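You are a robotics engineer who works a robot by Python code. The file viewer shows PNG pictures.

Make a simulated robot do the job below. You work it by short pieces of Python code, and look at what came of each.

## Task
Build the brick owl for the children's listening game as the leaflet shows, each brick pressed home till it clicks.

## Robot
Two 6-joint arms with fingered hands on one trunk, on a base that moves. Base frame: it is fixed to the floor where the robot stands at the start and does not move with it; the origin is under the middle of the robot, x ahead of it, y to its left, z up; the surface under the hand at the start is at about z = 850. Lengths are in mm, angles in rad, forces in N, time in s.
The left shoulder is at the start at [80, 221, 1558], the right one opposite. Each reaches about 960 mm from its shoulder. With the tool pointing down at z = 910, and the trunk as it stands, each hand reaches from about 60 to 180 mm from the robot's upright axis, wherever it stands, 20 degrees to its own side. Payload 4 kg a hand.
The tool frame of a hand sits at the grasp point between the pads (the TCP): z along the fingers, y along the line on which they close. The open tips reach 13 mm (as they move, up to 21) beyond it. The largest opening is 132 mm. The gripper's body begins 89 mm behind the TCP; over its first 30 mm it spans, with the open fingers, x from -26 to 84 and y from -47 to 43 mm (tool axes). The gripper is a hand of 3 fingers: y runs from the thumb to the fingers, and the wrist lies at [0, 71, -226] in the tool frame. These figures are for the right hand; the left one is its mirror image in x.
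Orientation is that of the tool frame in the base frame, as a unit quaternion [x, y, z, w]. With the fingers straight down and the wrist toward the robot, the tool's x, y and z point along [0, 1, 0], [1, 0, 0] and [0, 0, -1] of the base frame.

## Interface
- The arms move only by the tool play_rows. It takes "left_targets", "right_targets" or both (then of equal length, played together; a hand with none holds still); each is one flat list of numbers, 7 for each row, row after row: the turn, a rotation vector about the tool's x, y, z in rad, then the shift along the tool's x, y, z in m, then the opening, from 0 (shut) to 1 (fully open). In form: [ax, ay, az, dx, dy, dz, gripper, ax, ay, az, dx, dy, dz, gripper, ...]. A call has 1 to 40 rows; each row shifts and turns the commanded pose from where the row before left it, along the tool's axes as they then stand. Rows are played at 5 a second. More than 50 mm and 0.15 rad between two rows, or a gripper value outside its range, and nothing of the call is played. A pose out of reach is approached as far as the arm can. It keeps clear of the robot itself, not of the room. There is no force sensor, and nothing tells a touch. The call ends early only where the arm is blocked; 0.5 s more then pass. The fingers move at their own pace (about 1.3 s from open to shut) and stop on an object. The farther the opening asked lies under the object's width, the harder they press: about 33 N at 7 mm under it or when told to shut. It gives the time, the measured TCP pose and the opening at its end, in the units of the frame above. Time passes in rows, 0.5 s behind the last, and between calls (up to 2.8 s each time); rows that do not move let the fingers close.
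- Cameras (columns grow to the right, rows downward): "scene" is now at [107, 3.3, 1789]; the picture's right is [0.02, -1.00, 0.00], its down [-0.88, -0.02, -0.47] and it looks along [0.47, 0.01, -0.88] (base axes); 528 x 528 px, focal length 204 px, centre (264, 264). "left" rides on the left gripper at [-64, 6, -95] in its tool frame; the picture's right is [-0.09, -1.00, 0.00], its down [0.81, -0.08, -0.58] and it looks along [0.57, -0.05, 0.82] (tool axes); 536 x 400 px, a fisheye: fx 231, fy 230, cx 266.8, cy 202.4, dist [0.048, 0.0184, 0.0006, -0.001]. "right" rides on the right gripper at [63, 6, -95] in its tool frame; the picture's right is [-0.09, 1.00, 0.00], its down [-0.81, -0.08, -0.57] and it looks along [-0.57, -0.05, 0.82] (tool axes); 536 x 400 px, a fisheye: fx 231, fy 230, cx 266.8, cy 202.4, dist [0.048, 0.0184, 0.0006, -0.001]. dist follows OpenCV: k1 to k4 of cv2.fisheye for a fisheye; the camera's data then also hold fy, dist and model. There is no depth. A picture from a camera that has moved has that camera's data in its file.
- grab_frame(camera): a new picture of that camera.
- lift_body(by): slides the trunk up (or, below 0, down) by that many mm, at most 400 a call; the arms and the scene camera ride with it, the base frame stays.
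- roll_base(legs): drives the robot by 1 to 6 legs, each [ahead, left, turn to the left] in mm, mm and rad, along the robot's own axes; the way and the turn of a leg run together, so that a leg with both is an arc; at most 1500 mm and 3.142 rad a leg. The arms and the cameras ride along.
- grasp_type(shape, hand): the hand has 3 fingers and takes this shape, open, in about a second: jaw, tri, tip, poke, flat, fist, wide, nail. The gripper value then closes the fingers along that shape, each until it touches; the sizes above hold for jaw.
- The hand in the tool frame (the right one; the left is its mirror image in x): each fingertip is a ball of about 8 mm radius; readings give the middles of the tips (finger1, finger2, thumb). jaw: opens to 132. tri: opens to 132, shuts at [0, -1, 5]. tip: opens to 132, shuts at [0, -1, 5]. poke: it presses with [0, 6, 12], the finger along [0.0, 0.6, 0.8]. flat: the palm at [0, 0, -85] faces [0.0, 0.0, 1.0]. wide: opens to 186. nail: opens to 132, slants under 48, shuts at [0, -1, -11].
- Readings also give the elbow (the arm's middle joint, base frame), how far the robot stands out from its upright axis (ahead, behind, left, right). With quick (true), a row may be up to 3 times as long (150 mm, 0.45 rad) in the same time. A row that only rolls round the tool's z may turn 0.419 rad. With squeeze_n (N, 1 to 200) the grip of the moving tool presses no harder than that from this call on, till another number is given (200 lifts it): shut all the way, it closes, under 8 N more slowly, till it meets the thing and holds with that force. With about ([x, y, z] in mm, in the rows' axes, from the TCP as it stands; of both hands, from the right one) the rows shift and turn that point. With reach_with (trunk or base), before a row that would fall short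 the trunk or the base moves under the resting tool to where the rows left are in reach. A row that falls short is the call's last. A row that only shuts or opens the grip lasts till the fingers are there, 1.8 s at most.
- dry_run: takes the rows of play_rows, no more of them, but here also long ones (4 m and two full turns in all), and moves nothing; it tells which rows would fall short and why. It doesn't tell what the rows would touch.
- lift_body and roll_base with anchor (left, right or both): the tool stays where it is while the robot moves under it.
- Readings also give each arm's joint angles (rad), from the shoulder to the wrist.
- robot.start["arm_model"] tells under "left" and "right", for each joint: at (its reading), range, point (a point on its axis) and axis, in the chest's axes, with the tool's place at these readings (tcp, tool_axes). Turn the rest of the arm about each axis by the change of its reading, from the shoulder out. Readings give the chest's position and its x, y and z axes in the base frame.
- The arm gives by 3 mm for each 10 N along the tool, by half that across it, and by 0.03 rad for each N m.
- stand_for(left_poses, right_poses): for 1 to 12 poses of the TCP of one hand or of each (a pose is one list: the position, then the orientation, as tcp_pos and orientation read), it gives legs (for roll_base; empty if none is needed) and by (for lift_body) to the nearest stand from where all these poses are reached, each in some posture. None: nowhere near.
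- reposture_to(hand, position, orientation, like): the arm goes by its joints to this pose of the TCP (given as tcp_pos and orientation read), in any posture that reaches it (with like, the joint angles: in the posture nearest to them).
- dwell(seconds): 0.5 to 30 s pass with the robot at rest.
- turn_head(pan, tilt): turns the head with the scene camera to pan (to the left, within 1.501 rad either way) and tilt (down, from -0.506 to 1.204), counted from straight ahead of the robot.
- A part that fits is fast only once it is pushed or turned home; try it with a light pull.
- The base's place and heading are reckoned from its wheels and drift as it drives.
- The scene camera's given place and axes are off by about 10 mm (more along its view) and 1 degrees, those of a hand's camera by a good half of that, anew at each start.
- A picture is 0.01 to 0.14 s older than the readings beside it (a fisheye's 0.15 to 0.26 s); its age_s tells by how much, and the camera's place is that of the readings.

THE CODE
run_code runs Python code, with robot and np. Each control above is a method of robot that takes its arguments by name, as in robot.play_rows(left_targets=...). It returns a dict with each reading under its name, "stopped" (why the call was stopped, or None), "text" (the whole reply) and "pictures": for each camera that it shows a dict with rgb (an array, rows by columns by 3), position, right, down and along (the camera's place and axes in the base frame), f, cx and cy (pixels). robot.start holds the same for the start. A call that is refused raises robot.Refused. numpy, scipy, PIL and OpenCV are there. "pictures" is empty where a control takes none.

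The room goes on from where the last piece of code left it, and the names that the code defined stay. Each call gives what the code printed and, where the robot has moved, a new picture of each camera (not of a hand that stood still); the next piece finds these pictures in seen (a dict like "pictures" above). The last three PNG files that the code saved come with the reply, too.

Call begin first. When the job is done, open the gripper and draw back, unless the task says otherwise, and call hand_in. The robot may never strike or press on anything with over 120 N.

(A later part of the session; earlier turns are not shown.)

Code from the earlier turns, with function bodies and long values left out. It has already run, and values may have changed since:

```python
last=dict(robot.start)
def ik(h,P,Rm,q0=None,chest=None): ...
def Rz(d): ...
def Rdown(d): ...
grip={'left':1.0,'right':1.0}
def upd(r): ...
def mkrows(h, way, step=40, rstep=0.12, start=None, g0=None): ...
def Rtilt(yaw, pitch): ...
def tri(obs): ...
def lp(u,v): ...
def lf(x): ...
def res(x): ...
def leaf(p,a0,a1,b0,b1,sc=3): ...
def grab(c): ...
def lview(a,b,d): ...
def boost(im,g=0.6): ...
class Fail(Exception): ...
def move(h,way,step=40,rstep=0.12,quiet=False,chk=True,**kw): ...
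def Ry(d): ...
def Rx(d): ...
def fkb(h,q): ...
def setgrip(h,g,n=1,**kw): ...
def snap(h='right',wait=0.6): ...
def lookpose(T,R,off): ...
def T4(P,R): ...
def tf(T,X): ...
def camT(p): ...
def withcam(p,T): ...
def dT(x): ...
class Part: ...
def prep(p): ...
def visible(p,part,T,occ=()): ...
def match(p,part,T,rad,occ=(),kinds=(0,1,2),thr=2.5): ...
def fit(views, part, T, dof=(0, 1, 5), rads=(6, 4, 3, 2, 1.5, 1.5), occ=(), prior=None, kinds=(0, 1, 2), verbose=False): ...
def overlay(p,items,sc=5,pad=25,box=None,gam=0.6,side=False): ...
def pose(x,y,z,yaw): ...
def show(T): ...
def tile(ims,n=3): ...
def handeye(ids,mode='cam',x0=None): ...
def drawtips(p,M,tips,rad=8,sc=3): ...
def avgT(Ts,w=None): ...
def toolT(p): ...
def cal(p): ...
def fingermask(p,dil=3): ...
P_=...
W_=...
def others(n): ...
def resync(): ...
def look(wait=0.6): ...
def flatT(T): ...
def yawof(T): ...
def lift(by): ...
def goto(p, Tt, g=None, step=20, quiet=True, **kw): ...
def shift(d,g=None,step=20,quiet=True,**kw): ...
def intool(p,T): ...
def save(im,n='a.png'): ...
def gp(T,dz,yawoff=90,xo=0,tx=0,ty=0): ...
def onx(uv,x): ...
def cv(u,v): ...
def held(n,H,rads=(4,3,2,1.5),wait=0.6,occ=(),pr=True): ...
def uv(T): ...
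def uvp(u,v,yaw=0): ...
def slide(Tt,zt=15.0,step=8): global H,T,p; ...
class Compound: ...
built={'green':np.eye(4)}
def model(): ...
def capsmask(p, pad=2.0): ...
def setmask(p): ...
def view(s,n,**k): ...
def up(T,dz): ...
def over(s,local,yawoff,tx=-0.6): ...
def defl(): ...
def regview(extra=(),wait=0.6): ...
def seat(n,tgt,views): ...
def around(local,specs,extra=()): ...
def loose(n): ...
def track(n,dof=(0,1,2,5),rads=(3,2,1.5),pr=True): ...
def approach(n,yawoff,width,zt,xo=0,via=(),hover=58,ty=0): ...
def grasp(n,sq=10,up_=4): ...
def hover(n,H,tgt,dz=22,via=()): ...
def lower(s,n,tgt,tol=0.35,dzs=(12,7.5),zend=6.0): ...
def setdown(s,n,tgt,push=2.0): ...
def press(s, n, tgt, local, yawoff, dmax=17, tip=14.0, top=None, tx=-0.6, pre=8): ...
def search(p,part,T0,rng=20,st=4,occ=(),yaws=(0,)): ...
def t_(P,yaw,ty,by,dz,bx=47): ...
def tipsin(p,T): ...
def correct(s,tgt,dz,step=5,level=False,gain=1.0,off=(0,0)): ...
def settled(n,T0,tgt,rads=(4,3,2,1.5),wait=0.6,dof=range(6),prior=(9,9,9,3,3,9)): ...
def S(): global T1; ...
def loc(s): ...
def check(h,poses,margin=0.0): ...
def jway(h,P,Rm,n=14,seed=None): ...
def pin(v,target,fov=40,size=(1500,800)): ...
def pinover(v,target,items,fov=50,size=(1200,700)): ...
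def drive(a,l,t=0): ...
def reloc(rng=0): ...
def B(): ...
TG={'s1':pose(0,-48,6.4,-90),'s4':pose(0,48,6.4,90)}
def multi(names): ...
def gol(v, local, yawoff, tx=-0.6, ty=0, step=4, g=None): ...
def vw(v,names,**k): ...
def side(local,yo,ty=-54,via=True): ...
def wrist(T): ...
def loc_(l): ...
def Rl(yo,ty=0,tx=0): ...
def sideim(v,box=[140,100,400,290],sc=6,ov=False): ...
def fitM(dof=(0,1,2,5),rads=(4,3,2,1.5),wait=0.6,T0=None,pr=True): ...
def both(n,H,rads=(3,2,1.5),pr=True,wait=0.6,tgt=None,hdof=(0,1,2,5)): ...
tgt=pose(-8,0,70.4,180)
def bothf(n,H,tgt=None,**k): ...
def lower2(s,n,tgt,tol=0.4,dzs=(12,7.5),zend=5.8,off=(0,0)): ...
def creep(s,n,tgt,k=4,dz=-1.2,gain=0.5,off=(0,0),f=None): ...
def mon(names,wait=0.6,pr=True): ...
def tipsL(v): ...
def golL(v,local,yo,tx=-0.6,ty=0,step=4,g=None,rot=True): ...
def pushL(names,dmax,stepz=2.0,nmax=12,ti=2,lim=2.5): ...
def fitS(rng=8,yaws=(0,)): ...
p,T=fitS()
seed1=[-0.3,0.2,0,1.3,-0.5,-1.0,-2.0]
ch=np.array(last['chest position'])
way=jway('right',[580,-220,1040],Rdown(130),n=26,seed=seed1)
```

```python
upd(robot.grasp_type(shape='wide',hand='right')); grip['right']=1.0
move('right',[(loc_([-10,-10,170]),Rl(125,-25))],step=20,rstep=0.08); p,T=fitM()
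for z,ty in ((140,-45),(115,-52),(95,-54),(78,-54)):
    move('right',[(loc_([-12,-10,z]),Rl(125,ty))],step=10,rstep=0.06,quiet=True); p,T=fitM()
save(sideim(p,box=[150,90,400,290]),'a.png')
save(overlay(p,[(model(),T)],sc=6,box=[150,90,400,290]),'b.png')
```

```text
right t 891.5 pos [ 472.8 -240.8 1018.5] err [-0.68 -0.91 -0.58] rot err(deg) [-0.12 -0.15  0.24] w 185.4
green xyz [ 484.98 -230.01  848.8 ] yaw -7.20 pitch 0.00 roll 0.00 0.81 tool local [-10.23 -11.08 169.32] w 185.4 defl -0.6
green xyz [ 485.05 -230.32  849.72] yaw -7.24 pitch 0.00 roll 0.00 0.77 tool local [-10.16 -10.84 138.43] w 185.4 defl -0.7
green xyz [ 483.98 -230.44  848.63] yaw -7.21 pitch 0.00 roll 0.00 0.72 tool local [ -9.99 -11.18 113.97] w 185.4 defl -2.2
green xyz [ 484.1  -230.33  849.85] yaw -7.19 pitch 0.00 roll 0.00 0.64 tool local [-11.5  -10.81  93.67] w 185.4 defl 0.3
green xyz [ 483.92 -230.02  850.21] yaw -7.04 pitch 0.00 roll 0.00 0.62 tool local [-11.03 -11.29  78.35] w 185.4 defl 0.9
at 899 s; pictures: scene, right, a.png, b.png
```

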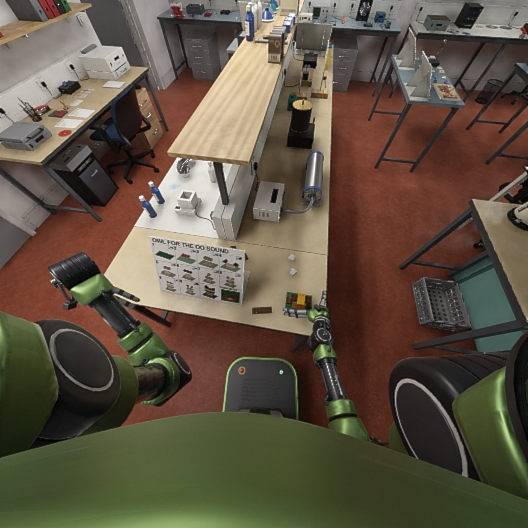

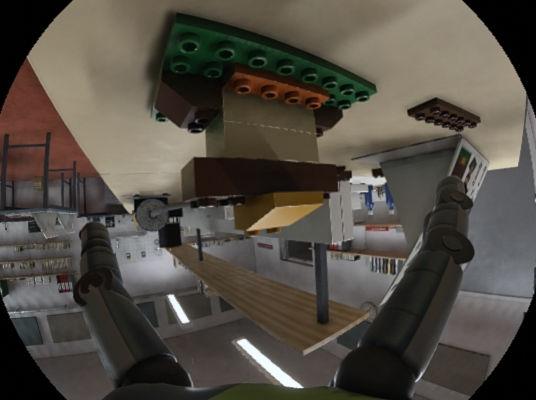

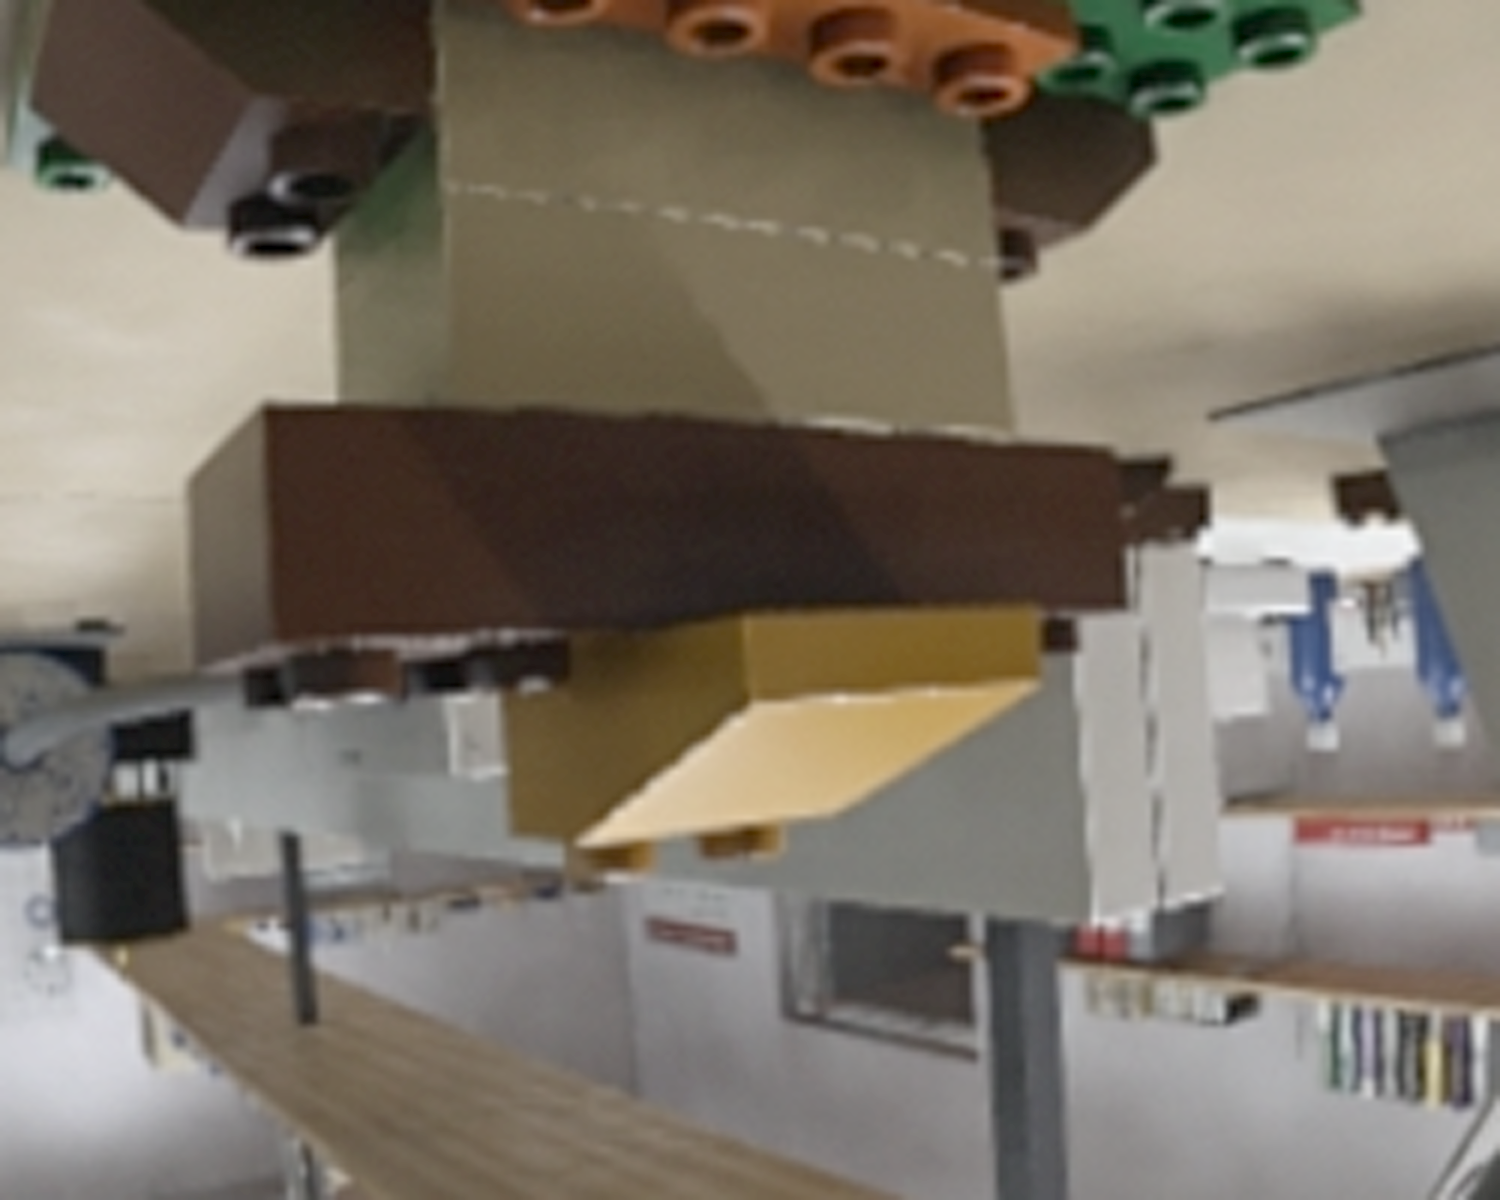

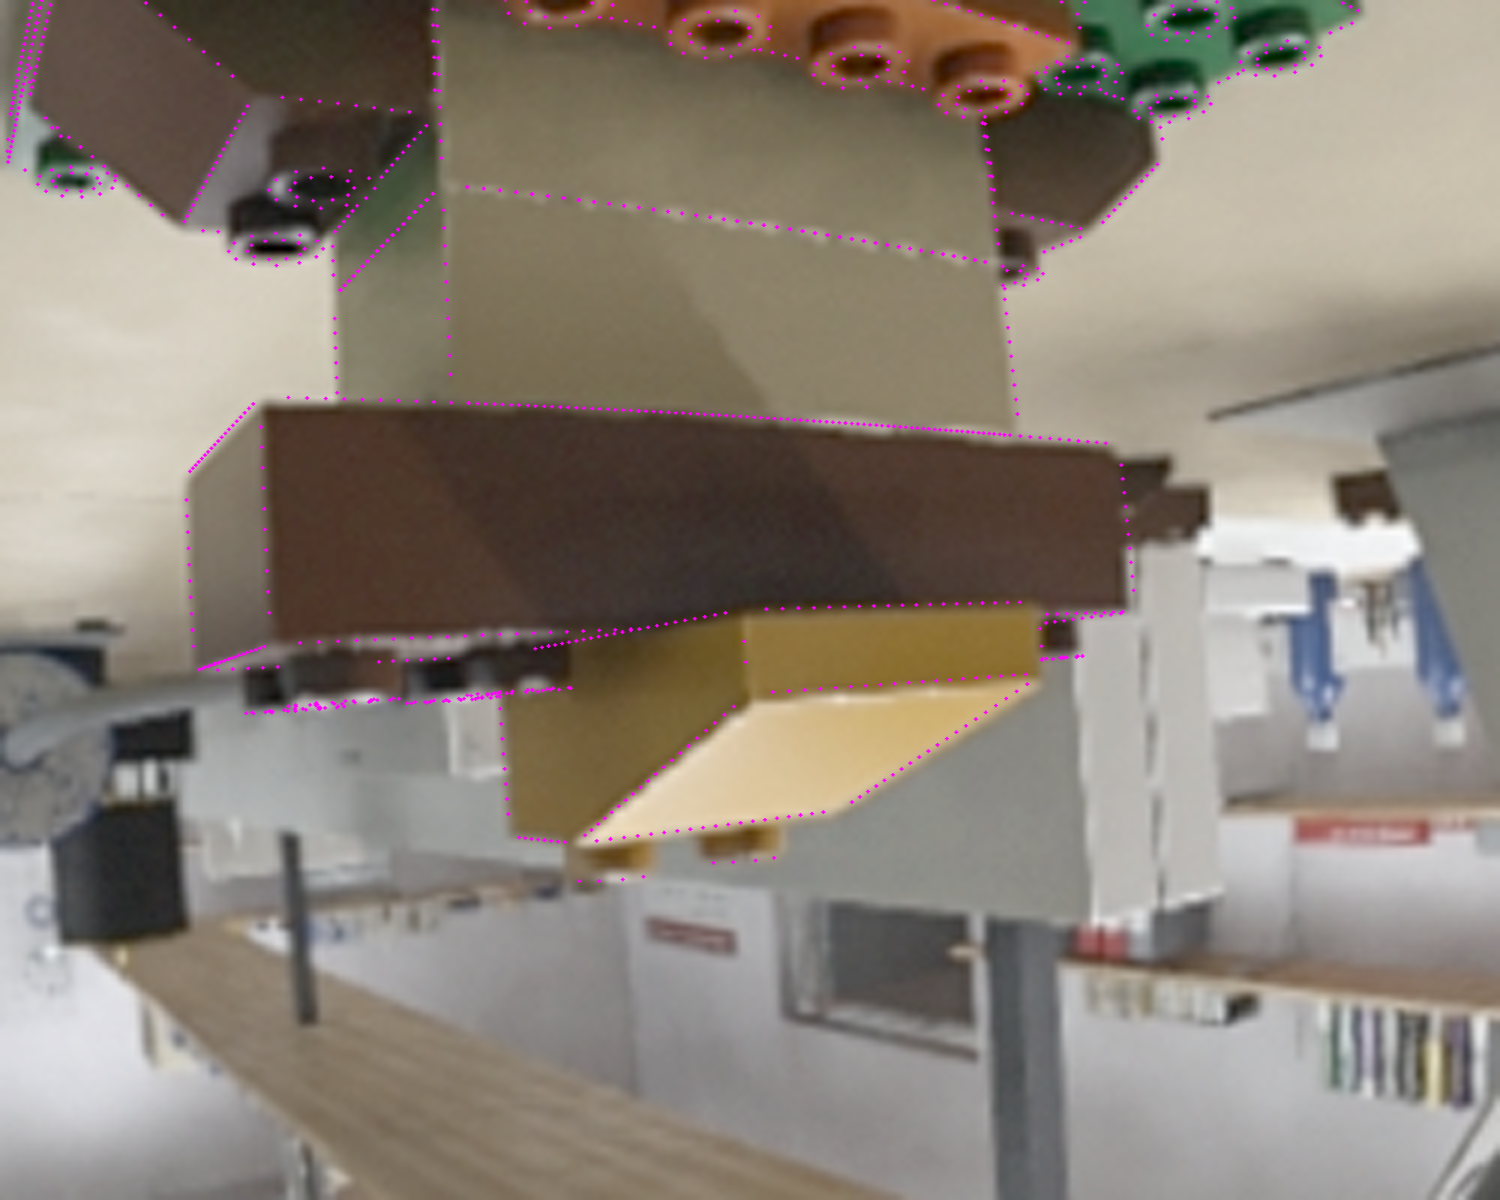

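```python
move('right',[(loc_([-12,-10,115]),Rl(125,-52)),(loc_([-12,-10,150]),Rl(125,-45)),(loc_([20,0,180]),Rl(130,-15))],step=12,rstep=0.07)
p,T=fitM()
move('right',[([620,-210,1000],Rdown(133))],step=25)
upd(robot.grasp_type(shape='jaw',hand='right')); grip['right']=1.0
n='w1'
G_=gp(W_[n],75,90,0,-0.6,0); move('right',[(G_[:3,3],G_[:3,:3],41/132)],step=25)
p=look(); T,inl=search(p,P_[n],W_[n],rng=8); print(show(T),inl); W_[n]=T
save(overlay(p,[(P_[n],T)],side=True,sc=6))
```

```text
right t 902.5 pos [ 505.2 -233.9 1030.9] err [ 1.43 -1.42  0.69] rot err(deg) [-0.23  0.31  0.07] w 185.4
green xyz [ 484.62 -229.55  849.41] yaw -7.30 pitch 0.00 roll 0.00 0.82 tool local [ 20.63  -1.67 181.68] w 185.4 defl 0.9
right t 904.6 pos [ 620.8 -209.9  998.7] err [ 0.8  0.1 -1.3] rot err(deg) [-0.19  0.17  0.28] w 185.4
right t 906.8 pos [ 650.3 -207.2  925.6] err [ 0.73 -1.5   1.2 ] rot err(deg) [-0.1  -0.03 -0.04] w 53.6
xyz [ 649.22 -205.16  849.43] yaw 42.98 pitch 0.00 roll 0.00 0.89
at 907 s; pictures: scene, right, a.png
```

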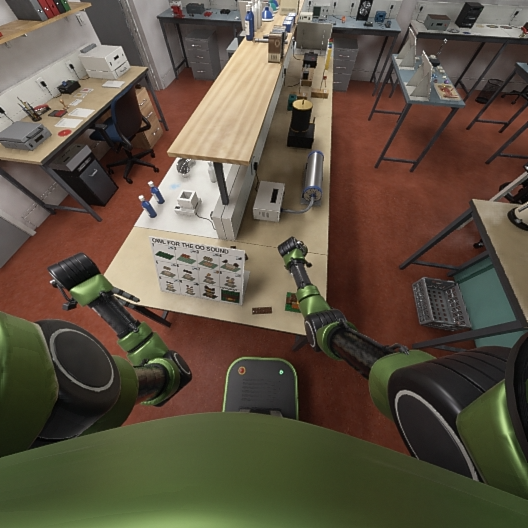

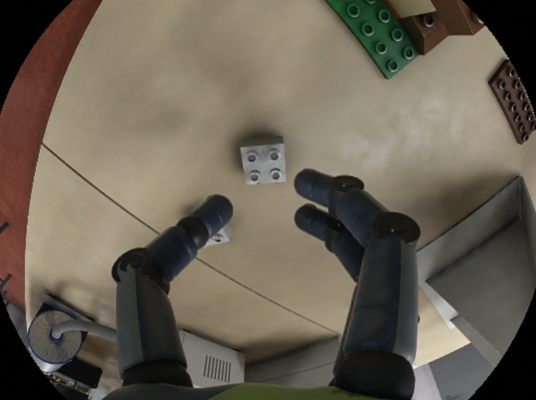

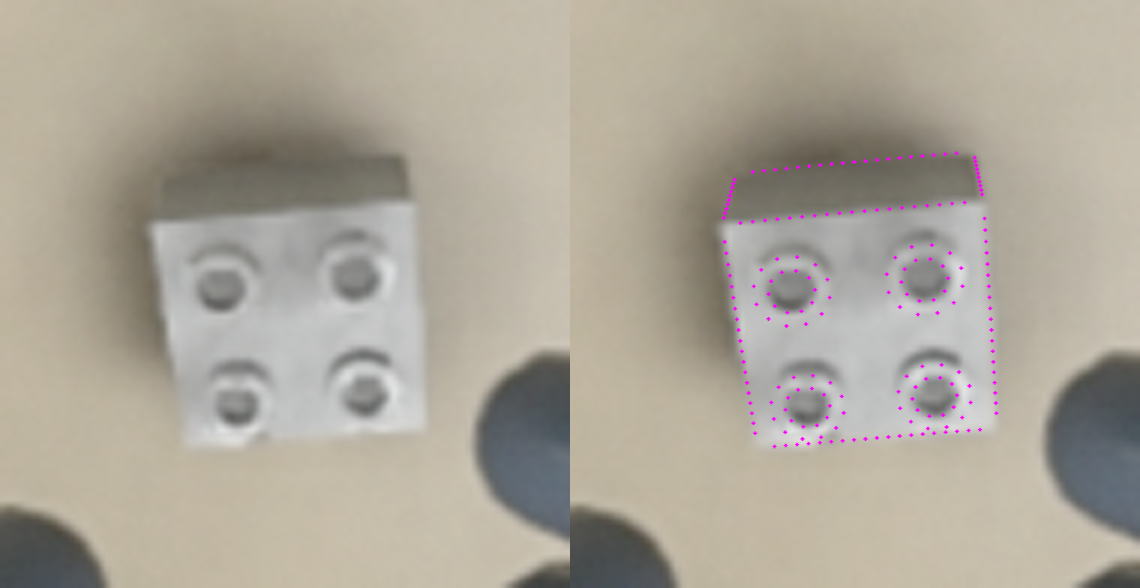

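```python
setgrip('right',41/132,n=3); print(last['right_gripper_width'])
p,T=track(n)
for z,st in((50,12),(36,8),(27,4),(21.8,3)):
    goto(p,gp(T,z,90,-1.8,-0.6,0),step=st); p,T=track(n)
print(tipsin(p,T)); Hpre=intool(p,T)
p,T,H=grasp(n,sq=7)
H0=H.copy()
shift([0,0,45],step=10)
p,T,H=held(n,H)
save(overlay(p,[(P_[n],T)],side=True,sc=5))
```

```text
40.1
w1 cmd z 924.4 xyz [ 649.2  -205.11  849.19] yaw 43.09 pitch 0.00 roll 0.00 in tool [-0.6   0.75 77.07] 0.172 0.89 203 w 40.1
w1 cmd z 897.3 xyz [ 649.88 -205.15  848.17] yaw 43.03 pitch 0.00 roll 0.00 in tool [ 1.8  -0.86 48.89] 0.141 0.93 197 w 40.1
w1 cmd z 884.4 xyz [ 649.29 -205.86  848.89] yaw 43.32 pitch 0.00 roll 0.00 in tool [ 1.87 -0.4  36.39] 0.193 0.85 196 w 40.1
w1 cmd z 875.0 xyz [ 648.54 -205.1   849.41] yaw 42.93 pitch 0.00 roll 0.00 in tool [ 2.6  -0.82 25.91] 0.21 0.95 195 w 40.1
w1 cmd z 870.9 xyz [ 649.61 -206.1   849.83] yaw 43.13 pitch 0.00 roll 0.00 in tool [ 2.15  0.37 21.71] 0.174 0.94 193 w 40.1
[[  6.17  23.65  16.6 ]
 [ 30.17  23.48  16.54]
 [ 17.82 -24.44  17.43]]
w1 cmd z 870.9 xyz [ 649.72 -206.29  850.16] yaw 43.37 pitch 0.00 roll 0.00 in tool [ 1.89  0.3  21.47] 0.217 0.88 158 w 28.8
t 918.1 xyz [ 650.3  -205.4   852.96] yaw 42.92 pitch -0.84 roll -0.83 in tool [ 1.52 -0.07 21.56] 0.166 0.88 w 28.8
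t 920.1 xyz [ 649.75 -205.26  898.25] yaw 42.79 pitch -1.22 roll -0.73 in tool [ 1.29  0.02 21.68] 0.149 0.91 w 28.8
at 920 s; pictures: scene, right, a.png
```

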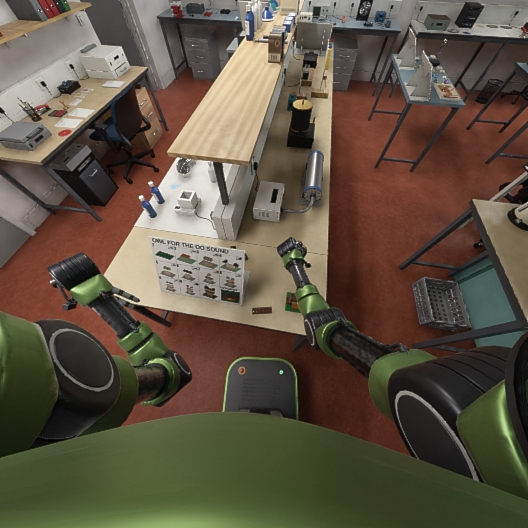

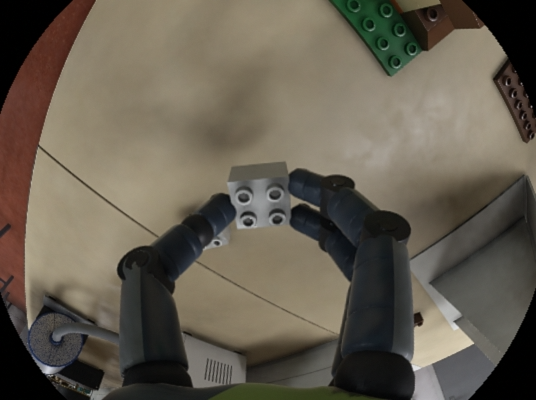

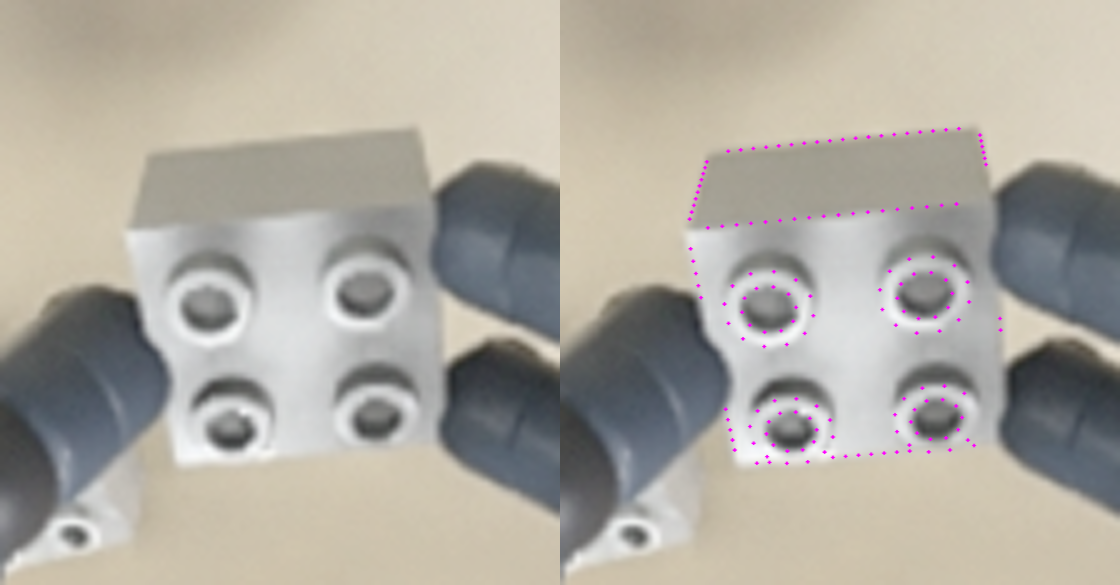

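```python
REF=['bar','beak']
tgt=pose(0,32,70.4,90)
Hw=H0.copy(); Hw[:3,3]=[1.6,0.05,21.7]
Tt=W_['green']@pose(0,35,70.4+32,90)@np.linalg.inv(Hw)
move('right',[([630,-200,985],Rdown(140)),([540,-198,985],Rdown(165)),(Tt[:3,3],Tt[:3,:3])],step=25,rstep=0.1)
s=bothf(n,Hw,tgt=tgt)
for dz in (26,20,13,8):
    correct(s,tgt,dz,step=4,off=(0,2.2)); s=bothf(n,s['H'],tgt=tgt)
print(last['right_joint angles'])
save(view(s,n))
```

```text
right t 922.8 pos [ 490.  -196.2  971.8] err [ 0.58 -3.02 -1.7 ] rot err(deg) [-0.04  0.04  0.1 ] w 28.8
cmdz 973.5 err xyz [ 1.28  2.44 29.19] yaw -0.30 pitch -0.05 roll -0.19 (all [ 1.3   2.3  29.85] )| base [ 484.07 -231.71  849.61] -7.32 0.86 0.82 | H [ 1.75  0.25 21.7 ] 0.87 d -1.7
cmdz 970.3 err xyz [ 0.1   2.84 27.1 ] yaw 0.41 pitch 0.07 roll -0.26 (all [ 0.29  2.7  27.85] )| base [ 484.34 -231.21  849.66] -7.25 0.86 0.81 | H [ 1.76  0.23 21.7 ] 0.86 d -0.6
cmdz 963.2 err xyz [ 0.88  2.54 20.46] yaw -0.38 pitch 0.08 roll -0.29 (all [ 1.04  2.43 20.99] )| base [ 484.74 -231.09  849.78] -7.32 0.86 0.85 | H [ 1.99 -0.62 21.7 ] 0.92 d -0.7
cmdz 955.8 err xyz [-1.15  1.54 14.35] yaw -0.00 pitch 0.07 roll -0.29 (all [-0.91  1.45 14.73] )| base [ 483.83 -230.34  849.06] -7.32 0.86 0.84 | H [ 1.9  -0.45 21.7 ] 0.91 d 0.2
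cmdz 949.4 err xyz [-0.24  1.95  8.15] yaw -0.20 pitch 0.10 roll -0.27 (all [-0.09  1.85  8.52] )| base [ 484.17 -230.46  850.4 ] -7.33 0.88 0.86 | H [ 1.91 -0.43 21.7 ] 0.93 d 2.2
[-0.307, -0.192, 0.0, 1.794, -0.337, -0.984, -2.608]
at 929 s; pictures: scene, right, a.png
```

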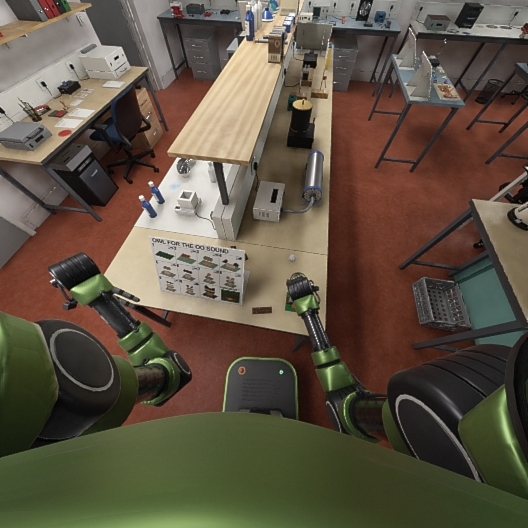

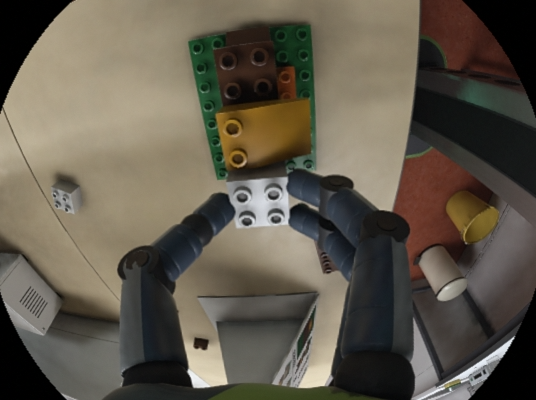

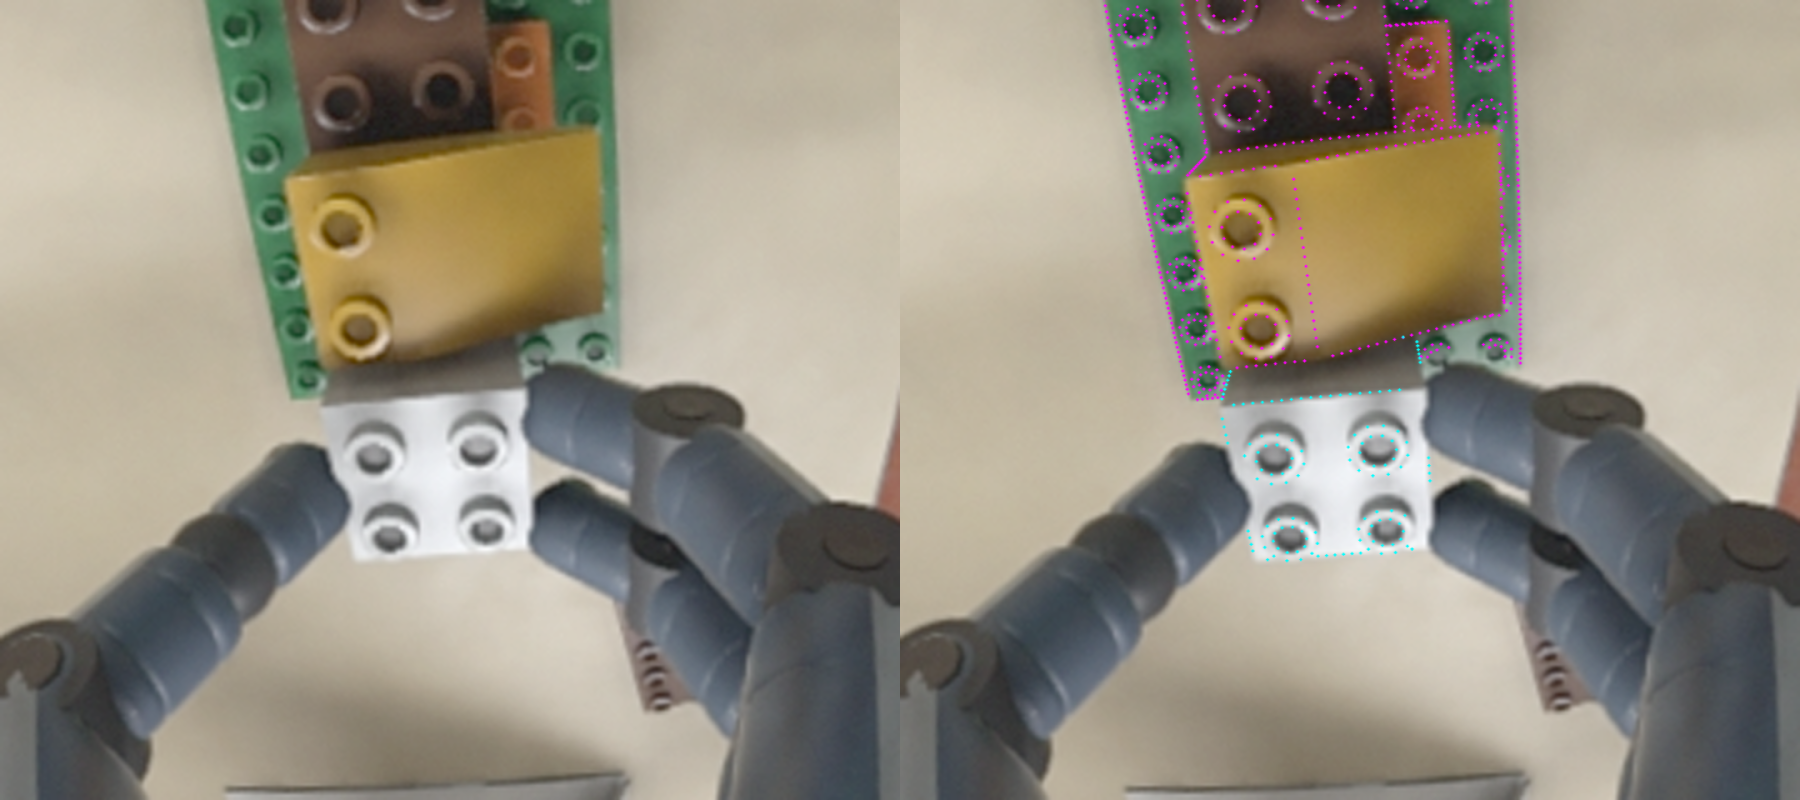

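```python
s=lower2(s,n,tgt,tol=0.4,dzs=(),zend=6.2,off=(0,0.2))
s=creep(s,n,tgt,4,off=(0,0.1))
save(view(s,n))
```

```text
cmdz 947.4 err xyz [-0.24  0.87  6.06] yaw 0.39 pitch 0.13 roll -0.34 (all [0.   0.79 6.41] )| base [ 484.21 -230.65  849.11] -7.29 0.89 0.88 | H [ 1.93 -0.42 21.7 ] 0.89 d 0.3
cmdz 947.6 err xyz [0.99 0.59 5.72] yaw 0.37 pitch 0.14 roll -0.33 (all [1.21 0.48 6.06] )| base [ 484.14 -230.18  848.94] -7.29 0.87 0.85 | H [ 1.92 -0.44 21.7 ] 0.9 d -0.6
cmdz 948.1 err xyz [0.09 0.97 6.01] yaw -0.12 pitch -0.32 roll -0.32 (all [0.34 0.86 6.43] )| base [ 483.69 -230.49  849.47] -7.25 0.85 0.84 | H [ 1.93 -0.42 21.7 ] 0.9 d 0.3
cmdz 948.3 err xyz [0.14 0.57 6.46] yaw -0.09 pitch -0.31 roll -0.26 (all [0.41 0.43 6.93] )| base [ 484.52 -230.47  849.06] -7.25 0.85 0.85 | H [ 1.92 -0.43 21.7 ] 0.91 d -0.4
cmdz 947.1 err xyz [0.4  0.05 5.59] yaw -0.06 pitch -0.30 roll -0.27 (all [ 0.58 -0.11  6.13] )| base [ 484.59 -230.68  850.03] -7.35 0.85 0.83 | H [ 1.93 -0.43 21.7 ] 0.93 d 1.1
cmdz 945.9 err xyz [0.41 0.12 4.84] yaw -0.05 pitch -0.32 roll -0.26 (all [ 0.62 -0.05  5.42] )| base [ 483.58 -230.42  849.48] -7.28 0.85 0.83 | H [ 1.92 -0.44 21.7 ] 0.9 d 2.0
cmdz 944.7 err xyz [-0.09  0.23  3.34] yaw 0.25 pitch -0.32 roll -0.26 (all [0.13 0.09 3.81] )| base [ 483.94 -230.66  849.08] -7.52 0.86 0.83 | H [ 1.97 -0.44 21.7 ] 0.92 d 0.3
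cmdz 943.5 err xyz [-0.11  0.49  2.51] yaw 0.29 pitch -0.34 roll -0.26 (all [0.07 0.35 3.02] )| base [ 483.05 -231.71  849.67] -7.49 0.87 0.85 | H [ 1.84 -0.54 21.7 ] 0.93 d 1.4
at 937 s; pictures: scene, right, a.png
```

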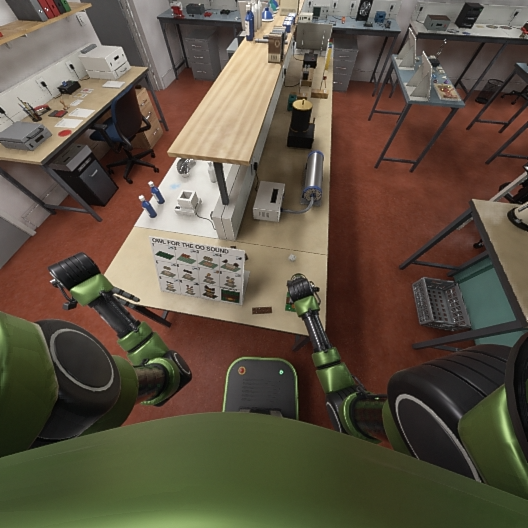

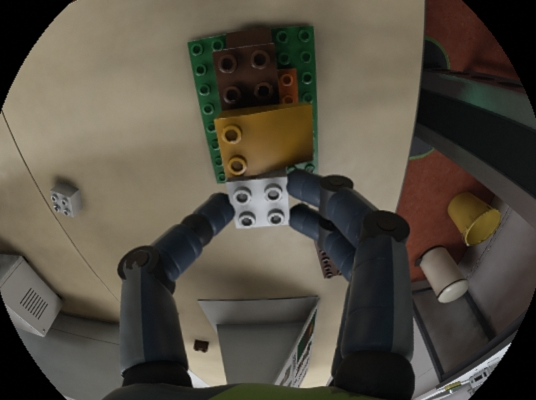

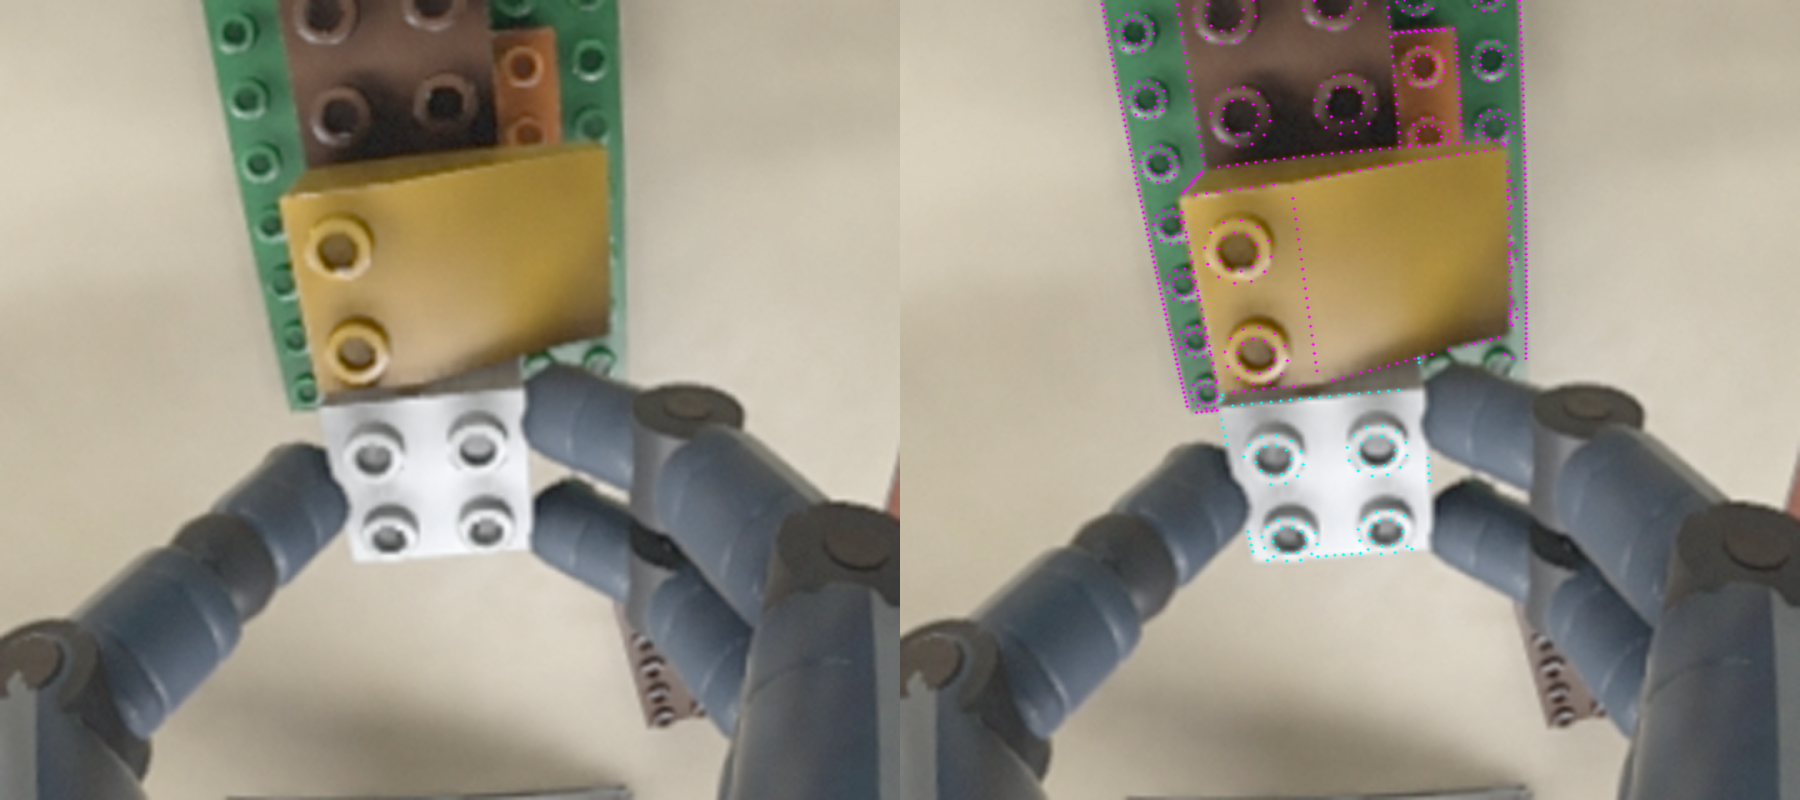

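```python
TG['w1']=tgt; cur={'w1':s['rel']}
v=mon(['w1'])
setgrip('right',0.0,n=3,squeeze_n=22); v=mon(['w1'])
for k in range(5):
    shift([0,0,-1.5],step=1.0); v=mon(['w1'])
    if defl()>6: break
save(vw(v,['w1'],side=True))
```

```text
d 1.4 tcp [-0.48 34.46 95.15] w 26.8 base [ 483.   -231.69] 0.86  | w1 -x 3.61 +x 3.30 -y 3.54 +y 3.36 (0.92)
d 1.0 tcp [-0.07 34.41 94.8 ] w 27.6 base [ 482.58 -231.38] 0.87  | w1 -x 3.92 +x 3.60 -y 4.12 +y 3.40 (0.95)
d 1.7 tcp [ 0.05 34.28 94.35] w 27.9 base [ 483.31 -230.8 ] 0.86  | w1 -x 3.55 +x 3.35 -y 3.67 +y 3.23 (0.93)
d 1.9 tcp [ 0.36 34.39 93.72] w 28.6 base [ 483.47 -231.41] 0.86  | w1 -x 3.34 +x 2.97 -y 3.40 +y 2.91 (0.97)
d 3.1 tcp [ 0.37 34.43 93.48] w 28.7 base [ 483.45 -231.41] 0.86  | w1 -x 3.34 +x 2.91 -y 3.40 +y 2.86 (0.96)
d 3.5 tcp [ 0.29 34.53 92.91] w 28.7 base [ 483.84 -231.09] 0.86  | w1 -x 3.06 +x 2.39 -y 3.10 +y 2.36 (0.95)
d 5.7 tcp [ 0.35 34.63 91.07] w 28.5 base [ 484.04 -230.5 ] 0.86  | w1 -x 1.31 +x 0.52 -y 1.25 +y 0.58 (0.99)
at 945 s; pictures: scene, right, a.png
```

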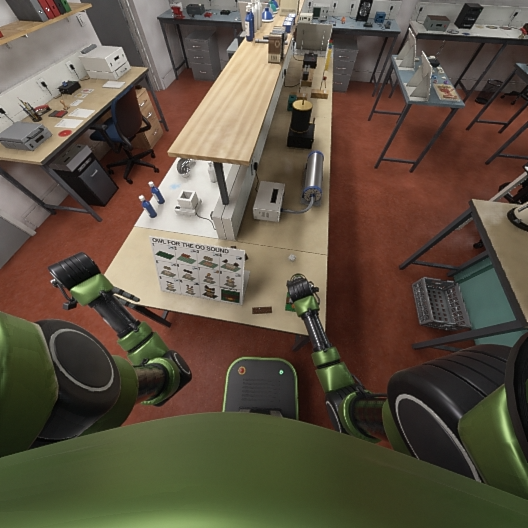

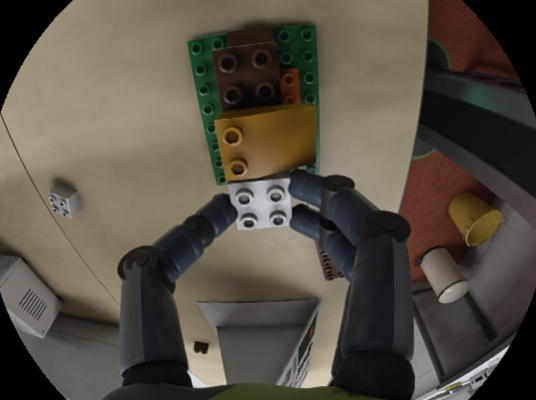

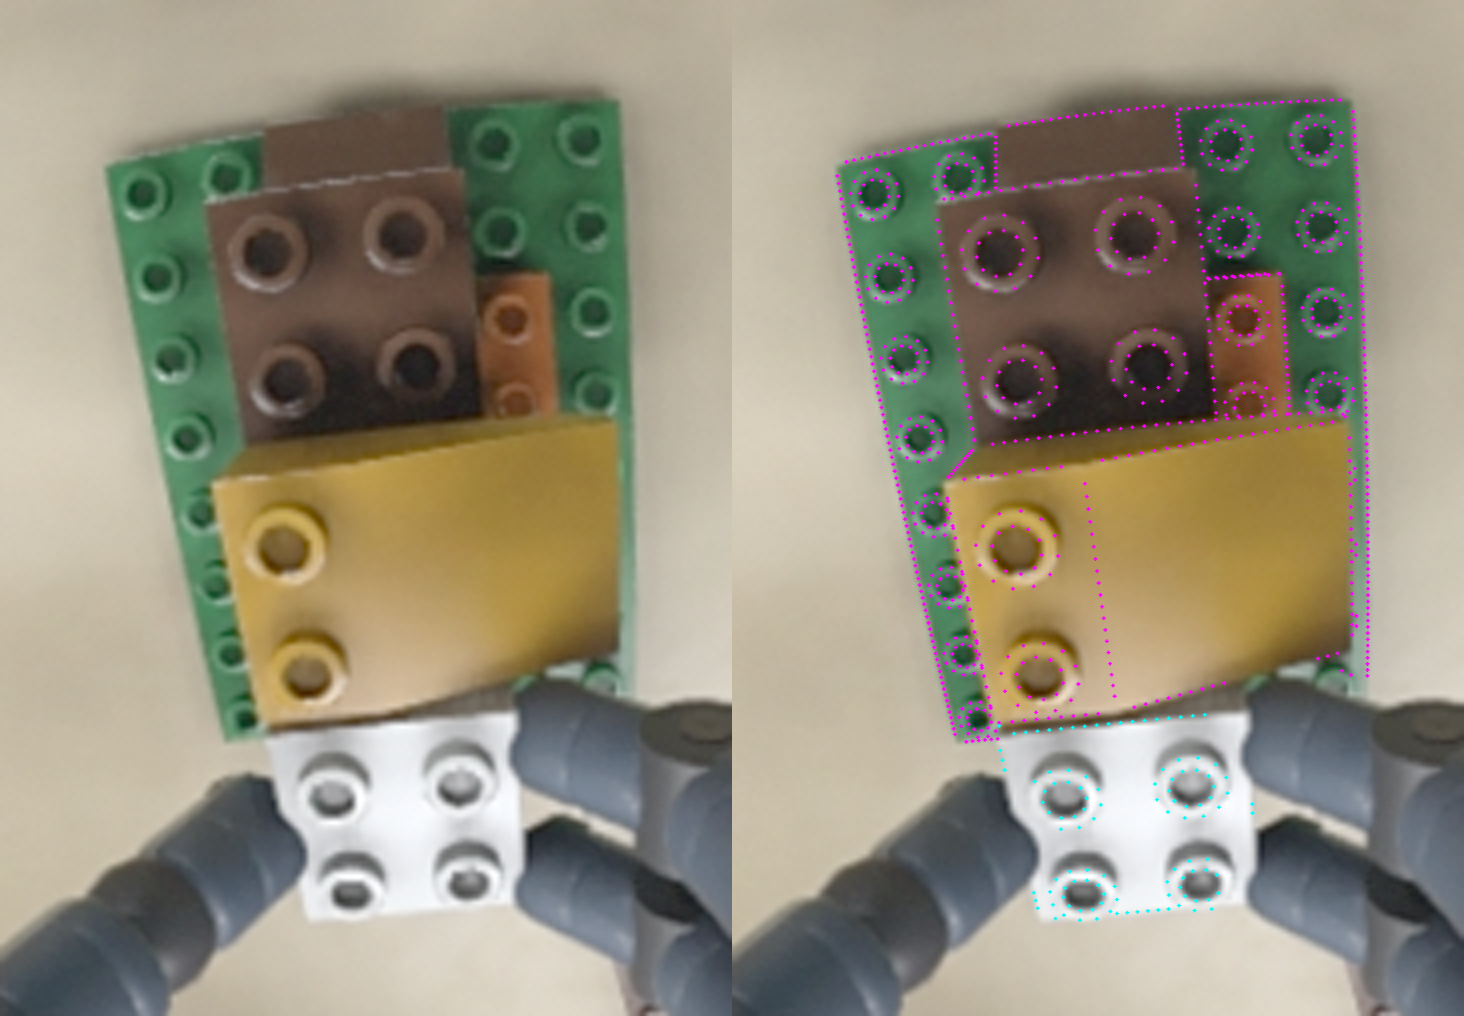

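```python
shift([0,0,defl()-1.0],step=1.5)
setgrip('right',42/132,squeeze_n=200); v=mon(['w1'])
shift([0,0,45],step=8); v=mon(['w1'])
built['w1']=cur['w1'].copy(); cur={}
move('right',[([560,-200,1040],Rdown(160)),([660,-205,1030],Rdown(147))],step=30)
lift(-65)
n='w2'
G_=gp(W_[n],70,90,0,-0.6,0); move('right',[(G_[:3,3],G_[:3,:3],41/132)],step=25)
p=look(); T,inl=search(p,P_[n],W_[n],rng=8); print(show(T),inl); W_[n]=T
for z,st in((50,12),(36,8),(27,4),(21.8,3)):
    goto(p,gp(T,z,90,1.8,-0.6,0),step=st); p,T=track(n)
print(tipsin(p,T))
save(overlay(p,[(P_[n],T)],side=True,sc=6))
```

```text
d 0.0 tcp [ 0.16 34.61 91.84] w 42.5 base [ 483.   -231.05] 0.85  | w1 -x 1.41 +x 0.64 -y 1.37 +y 0.69 (0.96)
d 0.8 tcp [ -0.12  34.16 137.08] w 42.5 base [ 483.67 -231.25] 0.86  | w1 -x 1.58 +x 0.95 -y 1.65 +y 0.88 (0.93)
right t 952.0 pos [ 661.5 -206.5 1032. ] err [ 1.5 -1.5  2. ] rot err(deg) [0.26 0.01 0.23] w 42.5
chest [48.5, -52.8, 1515.5]
right t 955.4 pos [ 736.8 -205.8  917.5] err [-0.7   0.11 -1.9 ] rot err(deg) [-0.19 -0.03 -0.24] w 42.5
xyz [ 735.96 -206.13  850.14] yaw 56.24 pitch 0.00 roll 0.00 0.95
w2 cmd z 901.0 xyz [ 736.56 -206.15  850.46] yaw 56.10 pitch 0.00 roll 0.00 in tool [-1.44 -0.27 50.98] 0.145 0.96 197 w 42.5
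w2 cmd z 886.0 xyz [ 736.97 -206.18  849.39] yaw 56.19 pitch 0.00 roll 0.00 in tool [-2.21  0.   36.09] 0.174 0.89 195 w 42.5
w2 cmd z 876.9 xyz [ 735.98 -205.64  849.92] yaw 56.28 pitch 0.00 roll 0.00 in tool [-1.3   0.37 27.25] 0.176 0.93 194 w 42.5
w2 cmd z 871.5 xyz [ 736.61 -205.78  849.52] yaw 56.43 pitch 0.00 roll 0.00 in tool [-2.52 -0.61 21.45] 0.186 0.95 193 w 42.5
[[  1.52  24.69  16.36]
 [ 25.52  24.51  16.27]
 [ 13.16 -23.4   17.21]]
at 963 s; pictures: scene, right, left, a.png
```

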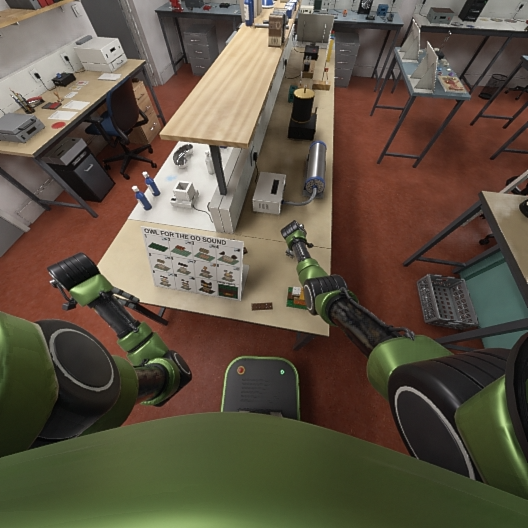

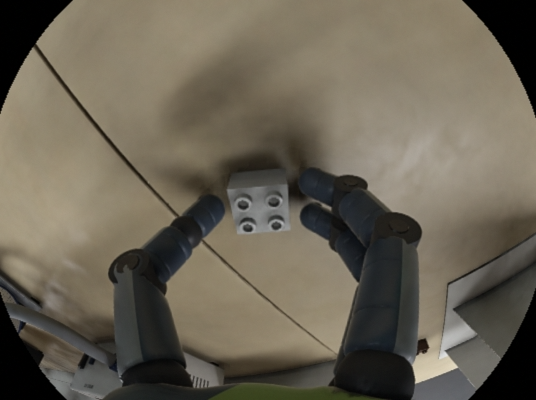

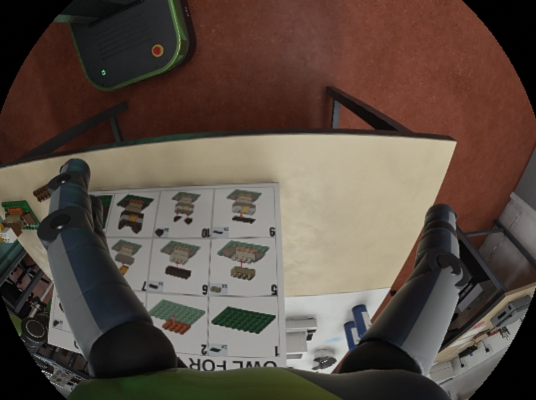

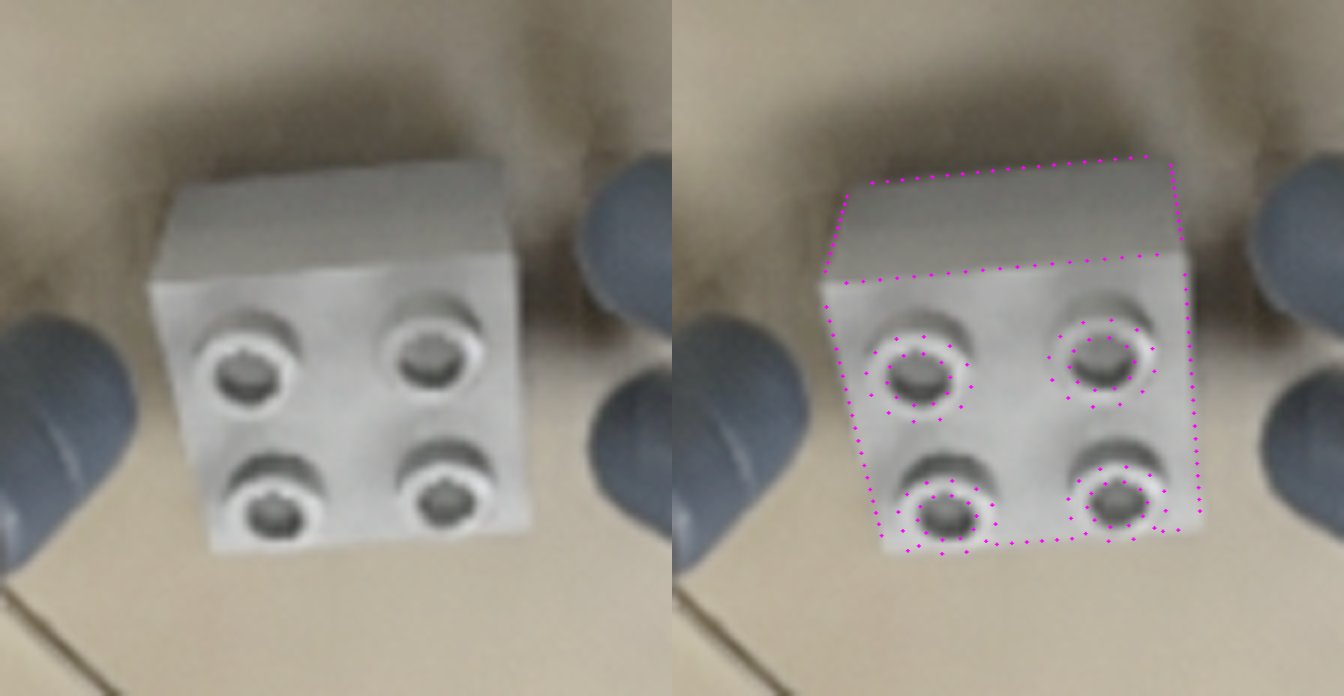

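```python
p,T,H=grasp(n,sq=7)
H0=H.copy()
shift([-20,0,55],step=10)
p,T,H=held(n,H)
lift(64)
tgt=pose(0,-32,70.4,90)
Hw=H0.copy(); Hw[:3,3]=(H0[:3,3]+H[:3,3])/2; print(Hw[:3,3])
Tt=W_['green']@pose(0,-35,70.4+32,90)@np.linalg.inv(Hw)
move('right',[([640,-230,990],Rdown(150)),([540,-265,985],Rdown(165)),(Tt[:3,3],Tt[:3,:3])],step=25,rstep=0.1)
s=bothf(n,Hw,tgt=tgt)
print(last['right_joint angles'])
save(view(s,n))
```

```text
w2 cmd z 871.5 xyz [ 736.58 -205.74  850.06] yaw 56.54 pitch 0.00 roll 0.00 in tool [-2.51 -0.52 20.91] 0.184 0.96 152 w 29.7
t 965.6 xyz [ 736.82 -206.12  853.47] yaw 56.18 pitch -0.52 roll -1.11 in tool [-2.82 -0.92 21.1 ] 0.144 0.92 w 29.7
t 968.5 xyz [ 717.48 -205.88  909.94] yaw 56.23 pitch -0.57 roll -0.97 in tool [-3.21 -0.89 21.53] 0.177 0.97 w 29.7
chest [48.9, -54.0, 1579.6]
[-2.86 -0.71 21.22]
right t 974.1 pos [ 477.5 -268.1  972.1] err [-0.41  0.49 -0.9 ] rot err(deg) [ 0.14  0.25 -0.09] w 29.7
cmdz 973.0 err xyz [-0.93 -2.66 30.85] yaw -0.08 pitch 0.18 roll 0.09 (all [-1.05 -2.66 30.95] )| base [ 483.52 -231.27  849.76] -7.89 0.79 0.73 | H [-2.66 -0.59 21.22] 0.89 d -0.7
[-0.068, -0.26, 0.0, 1.918, -0.159, -0.983, -2.894]
at 975 s; pictures: scene, right, left, a.png
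```

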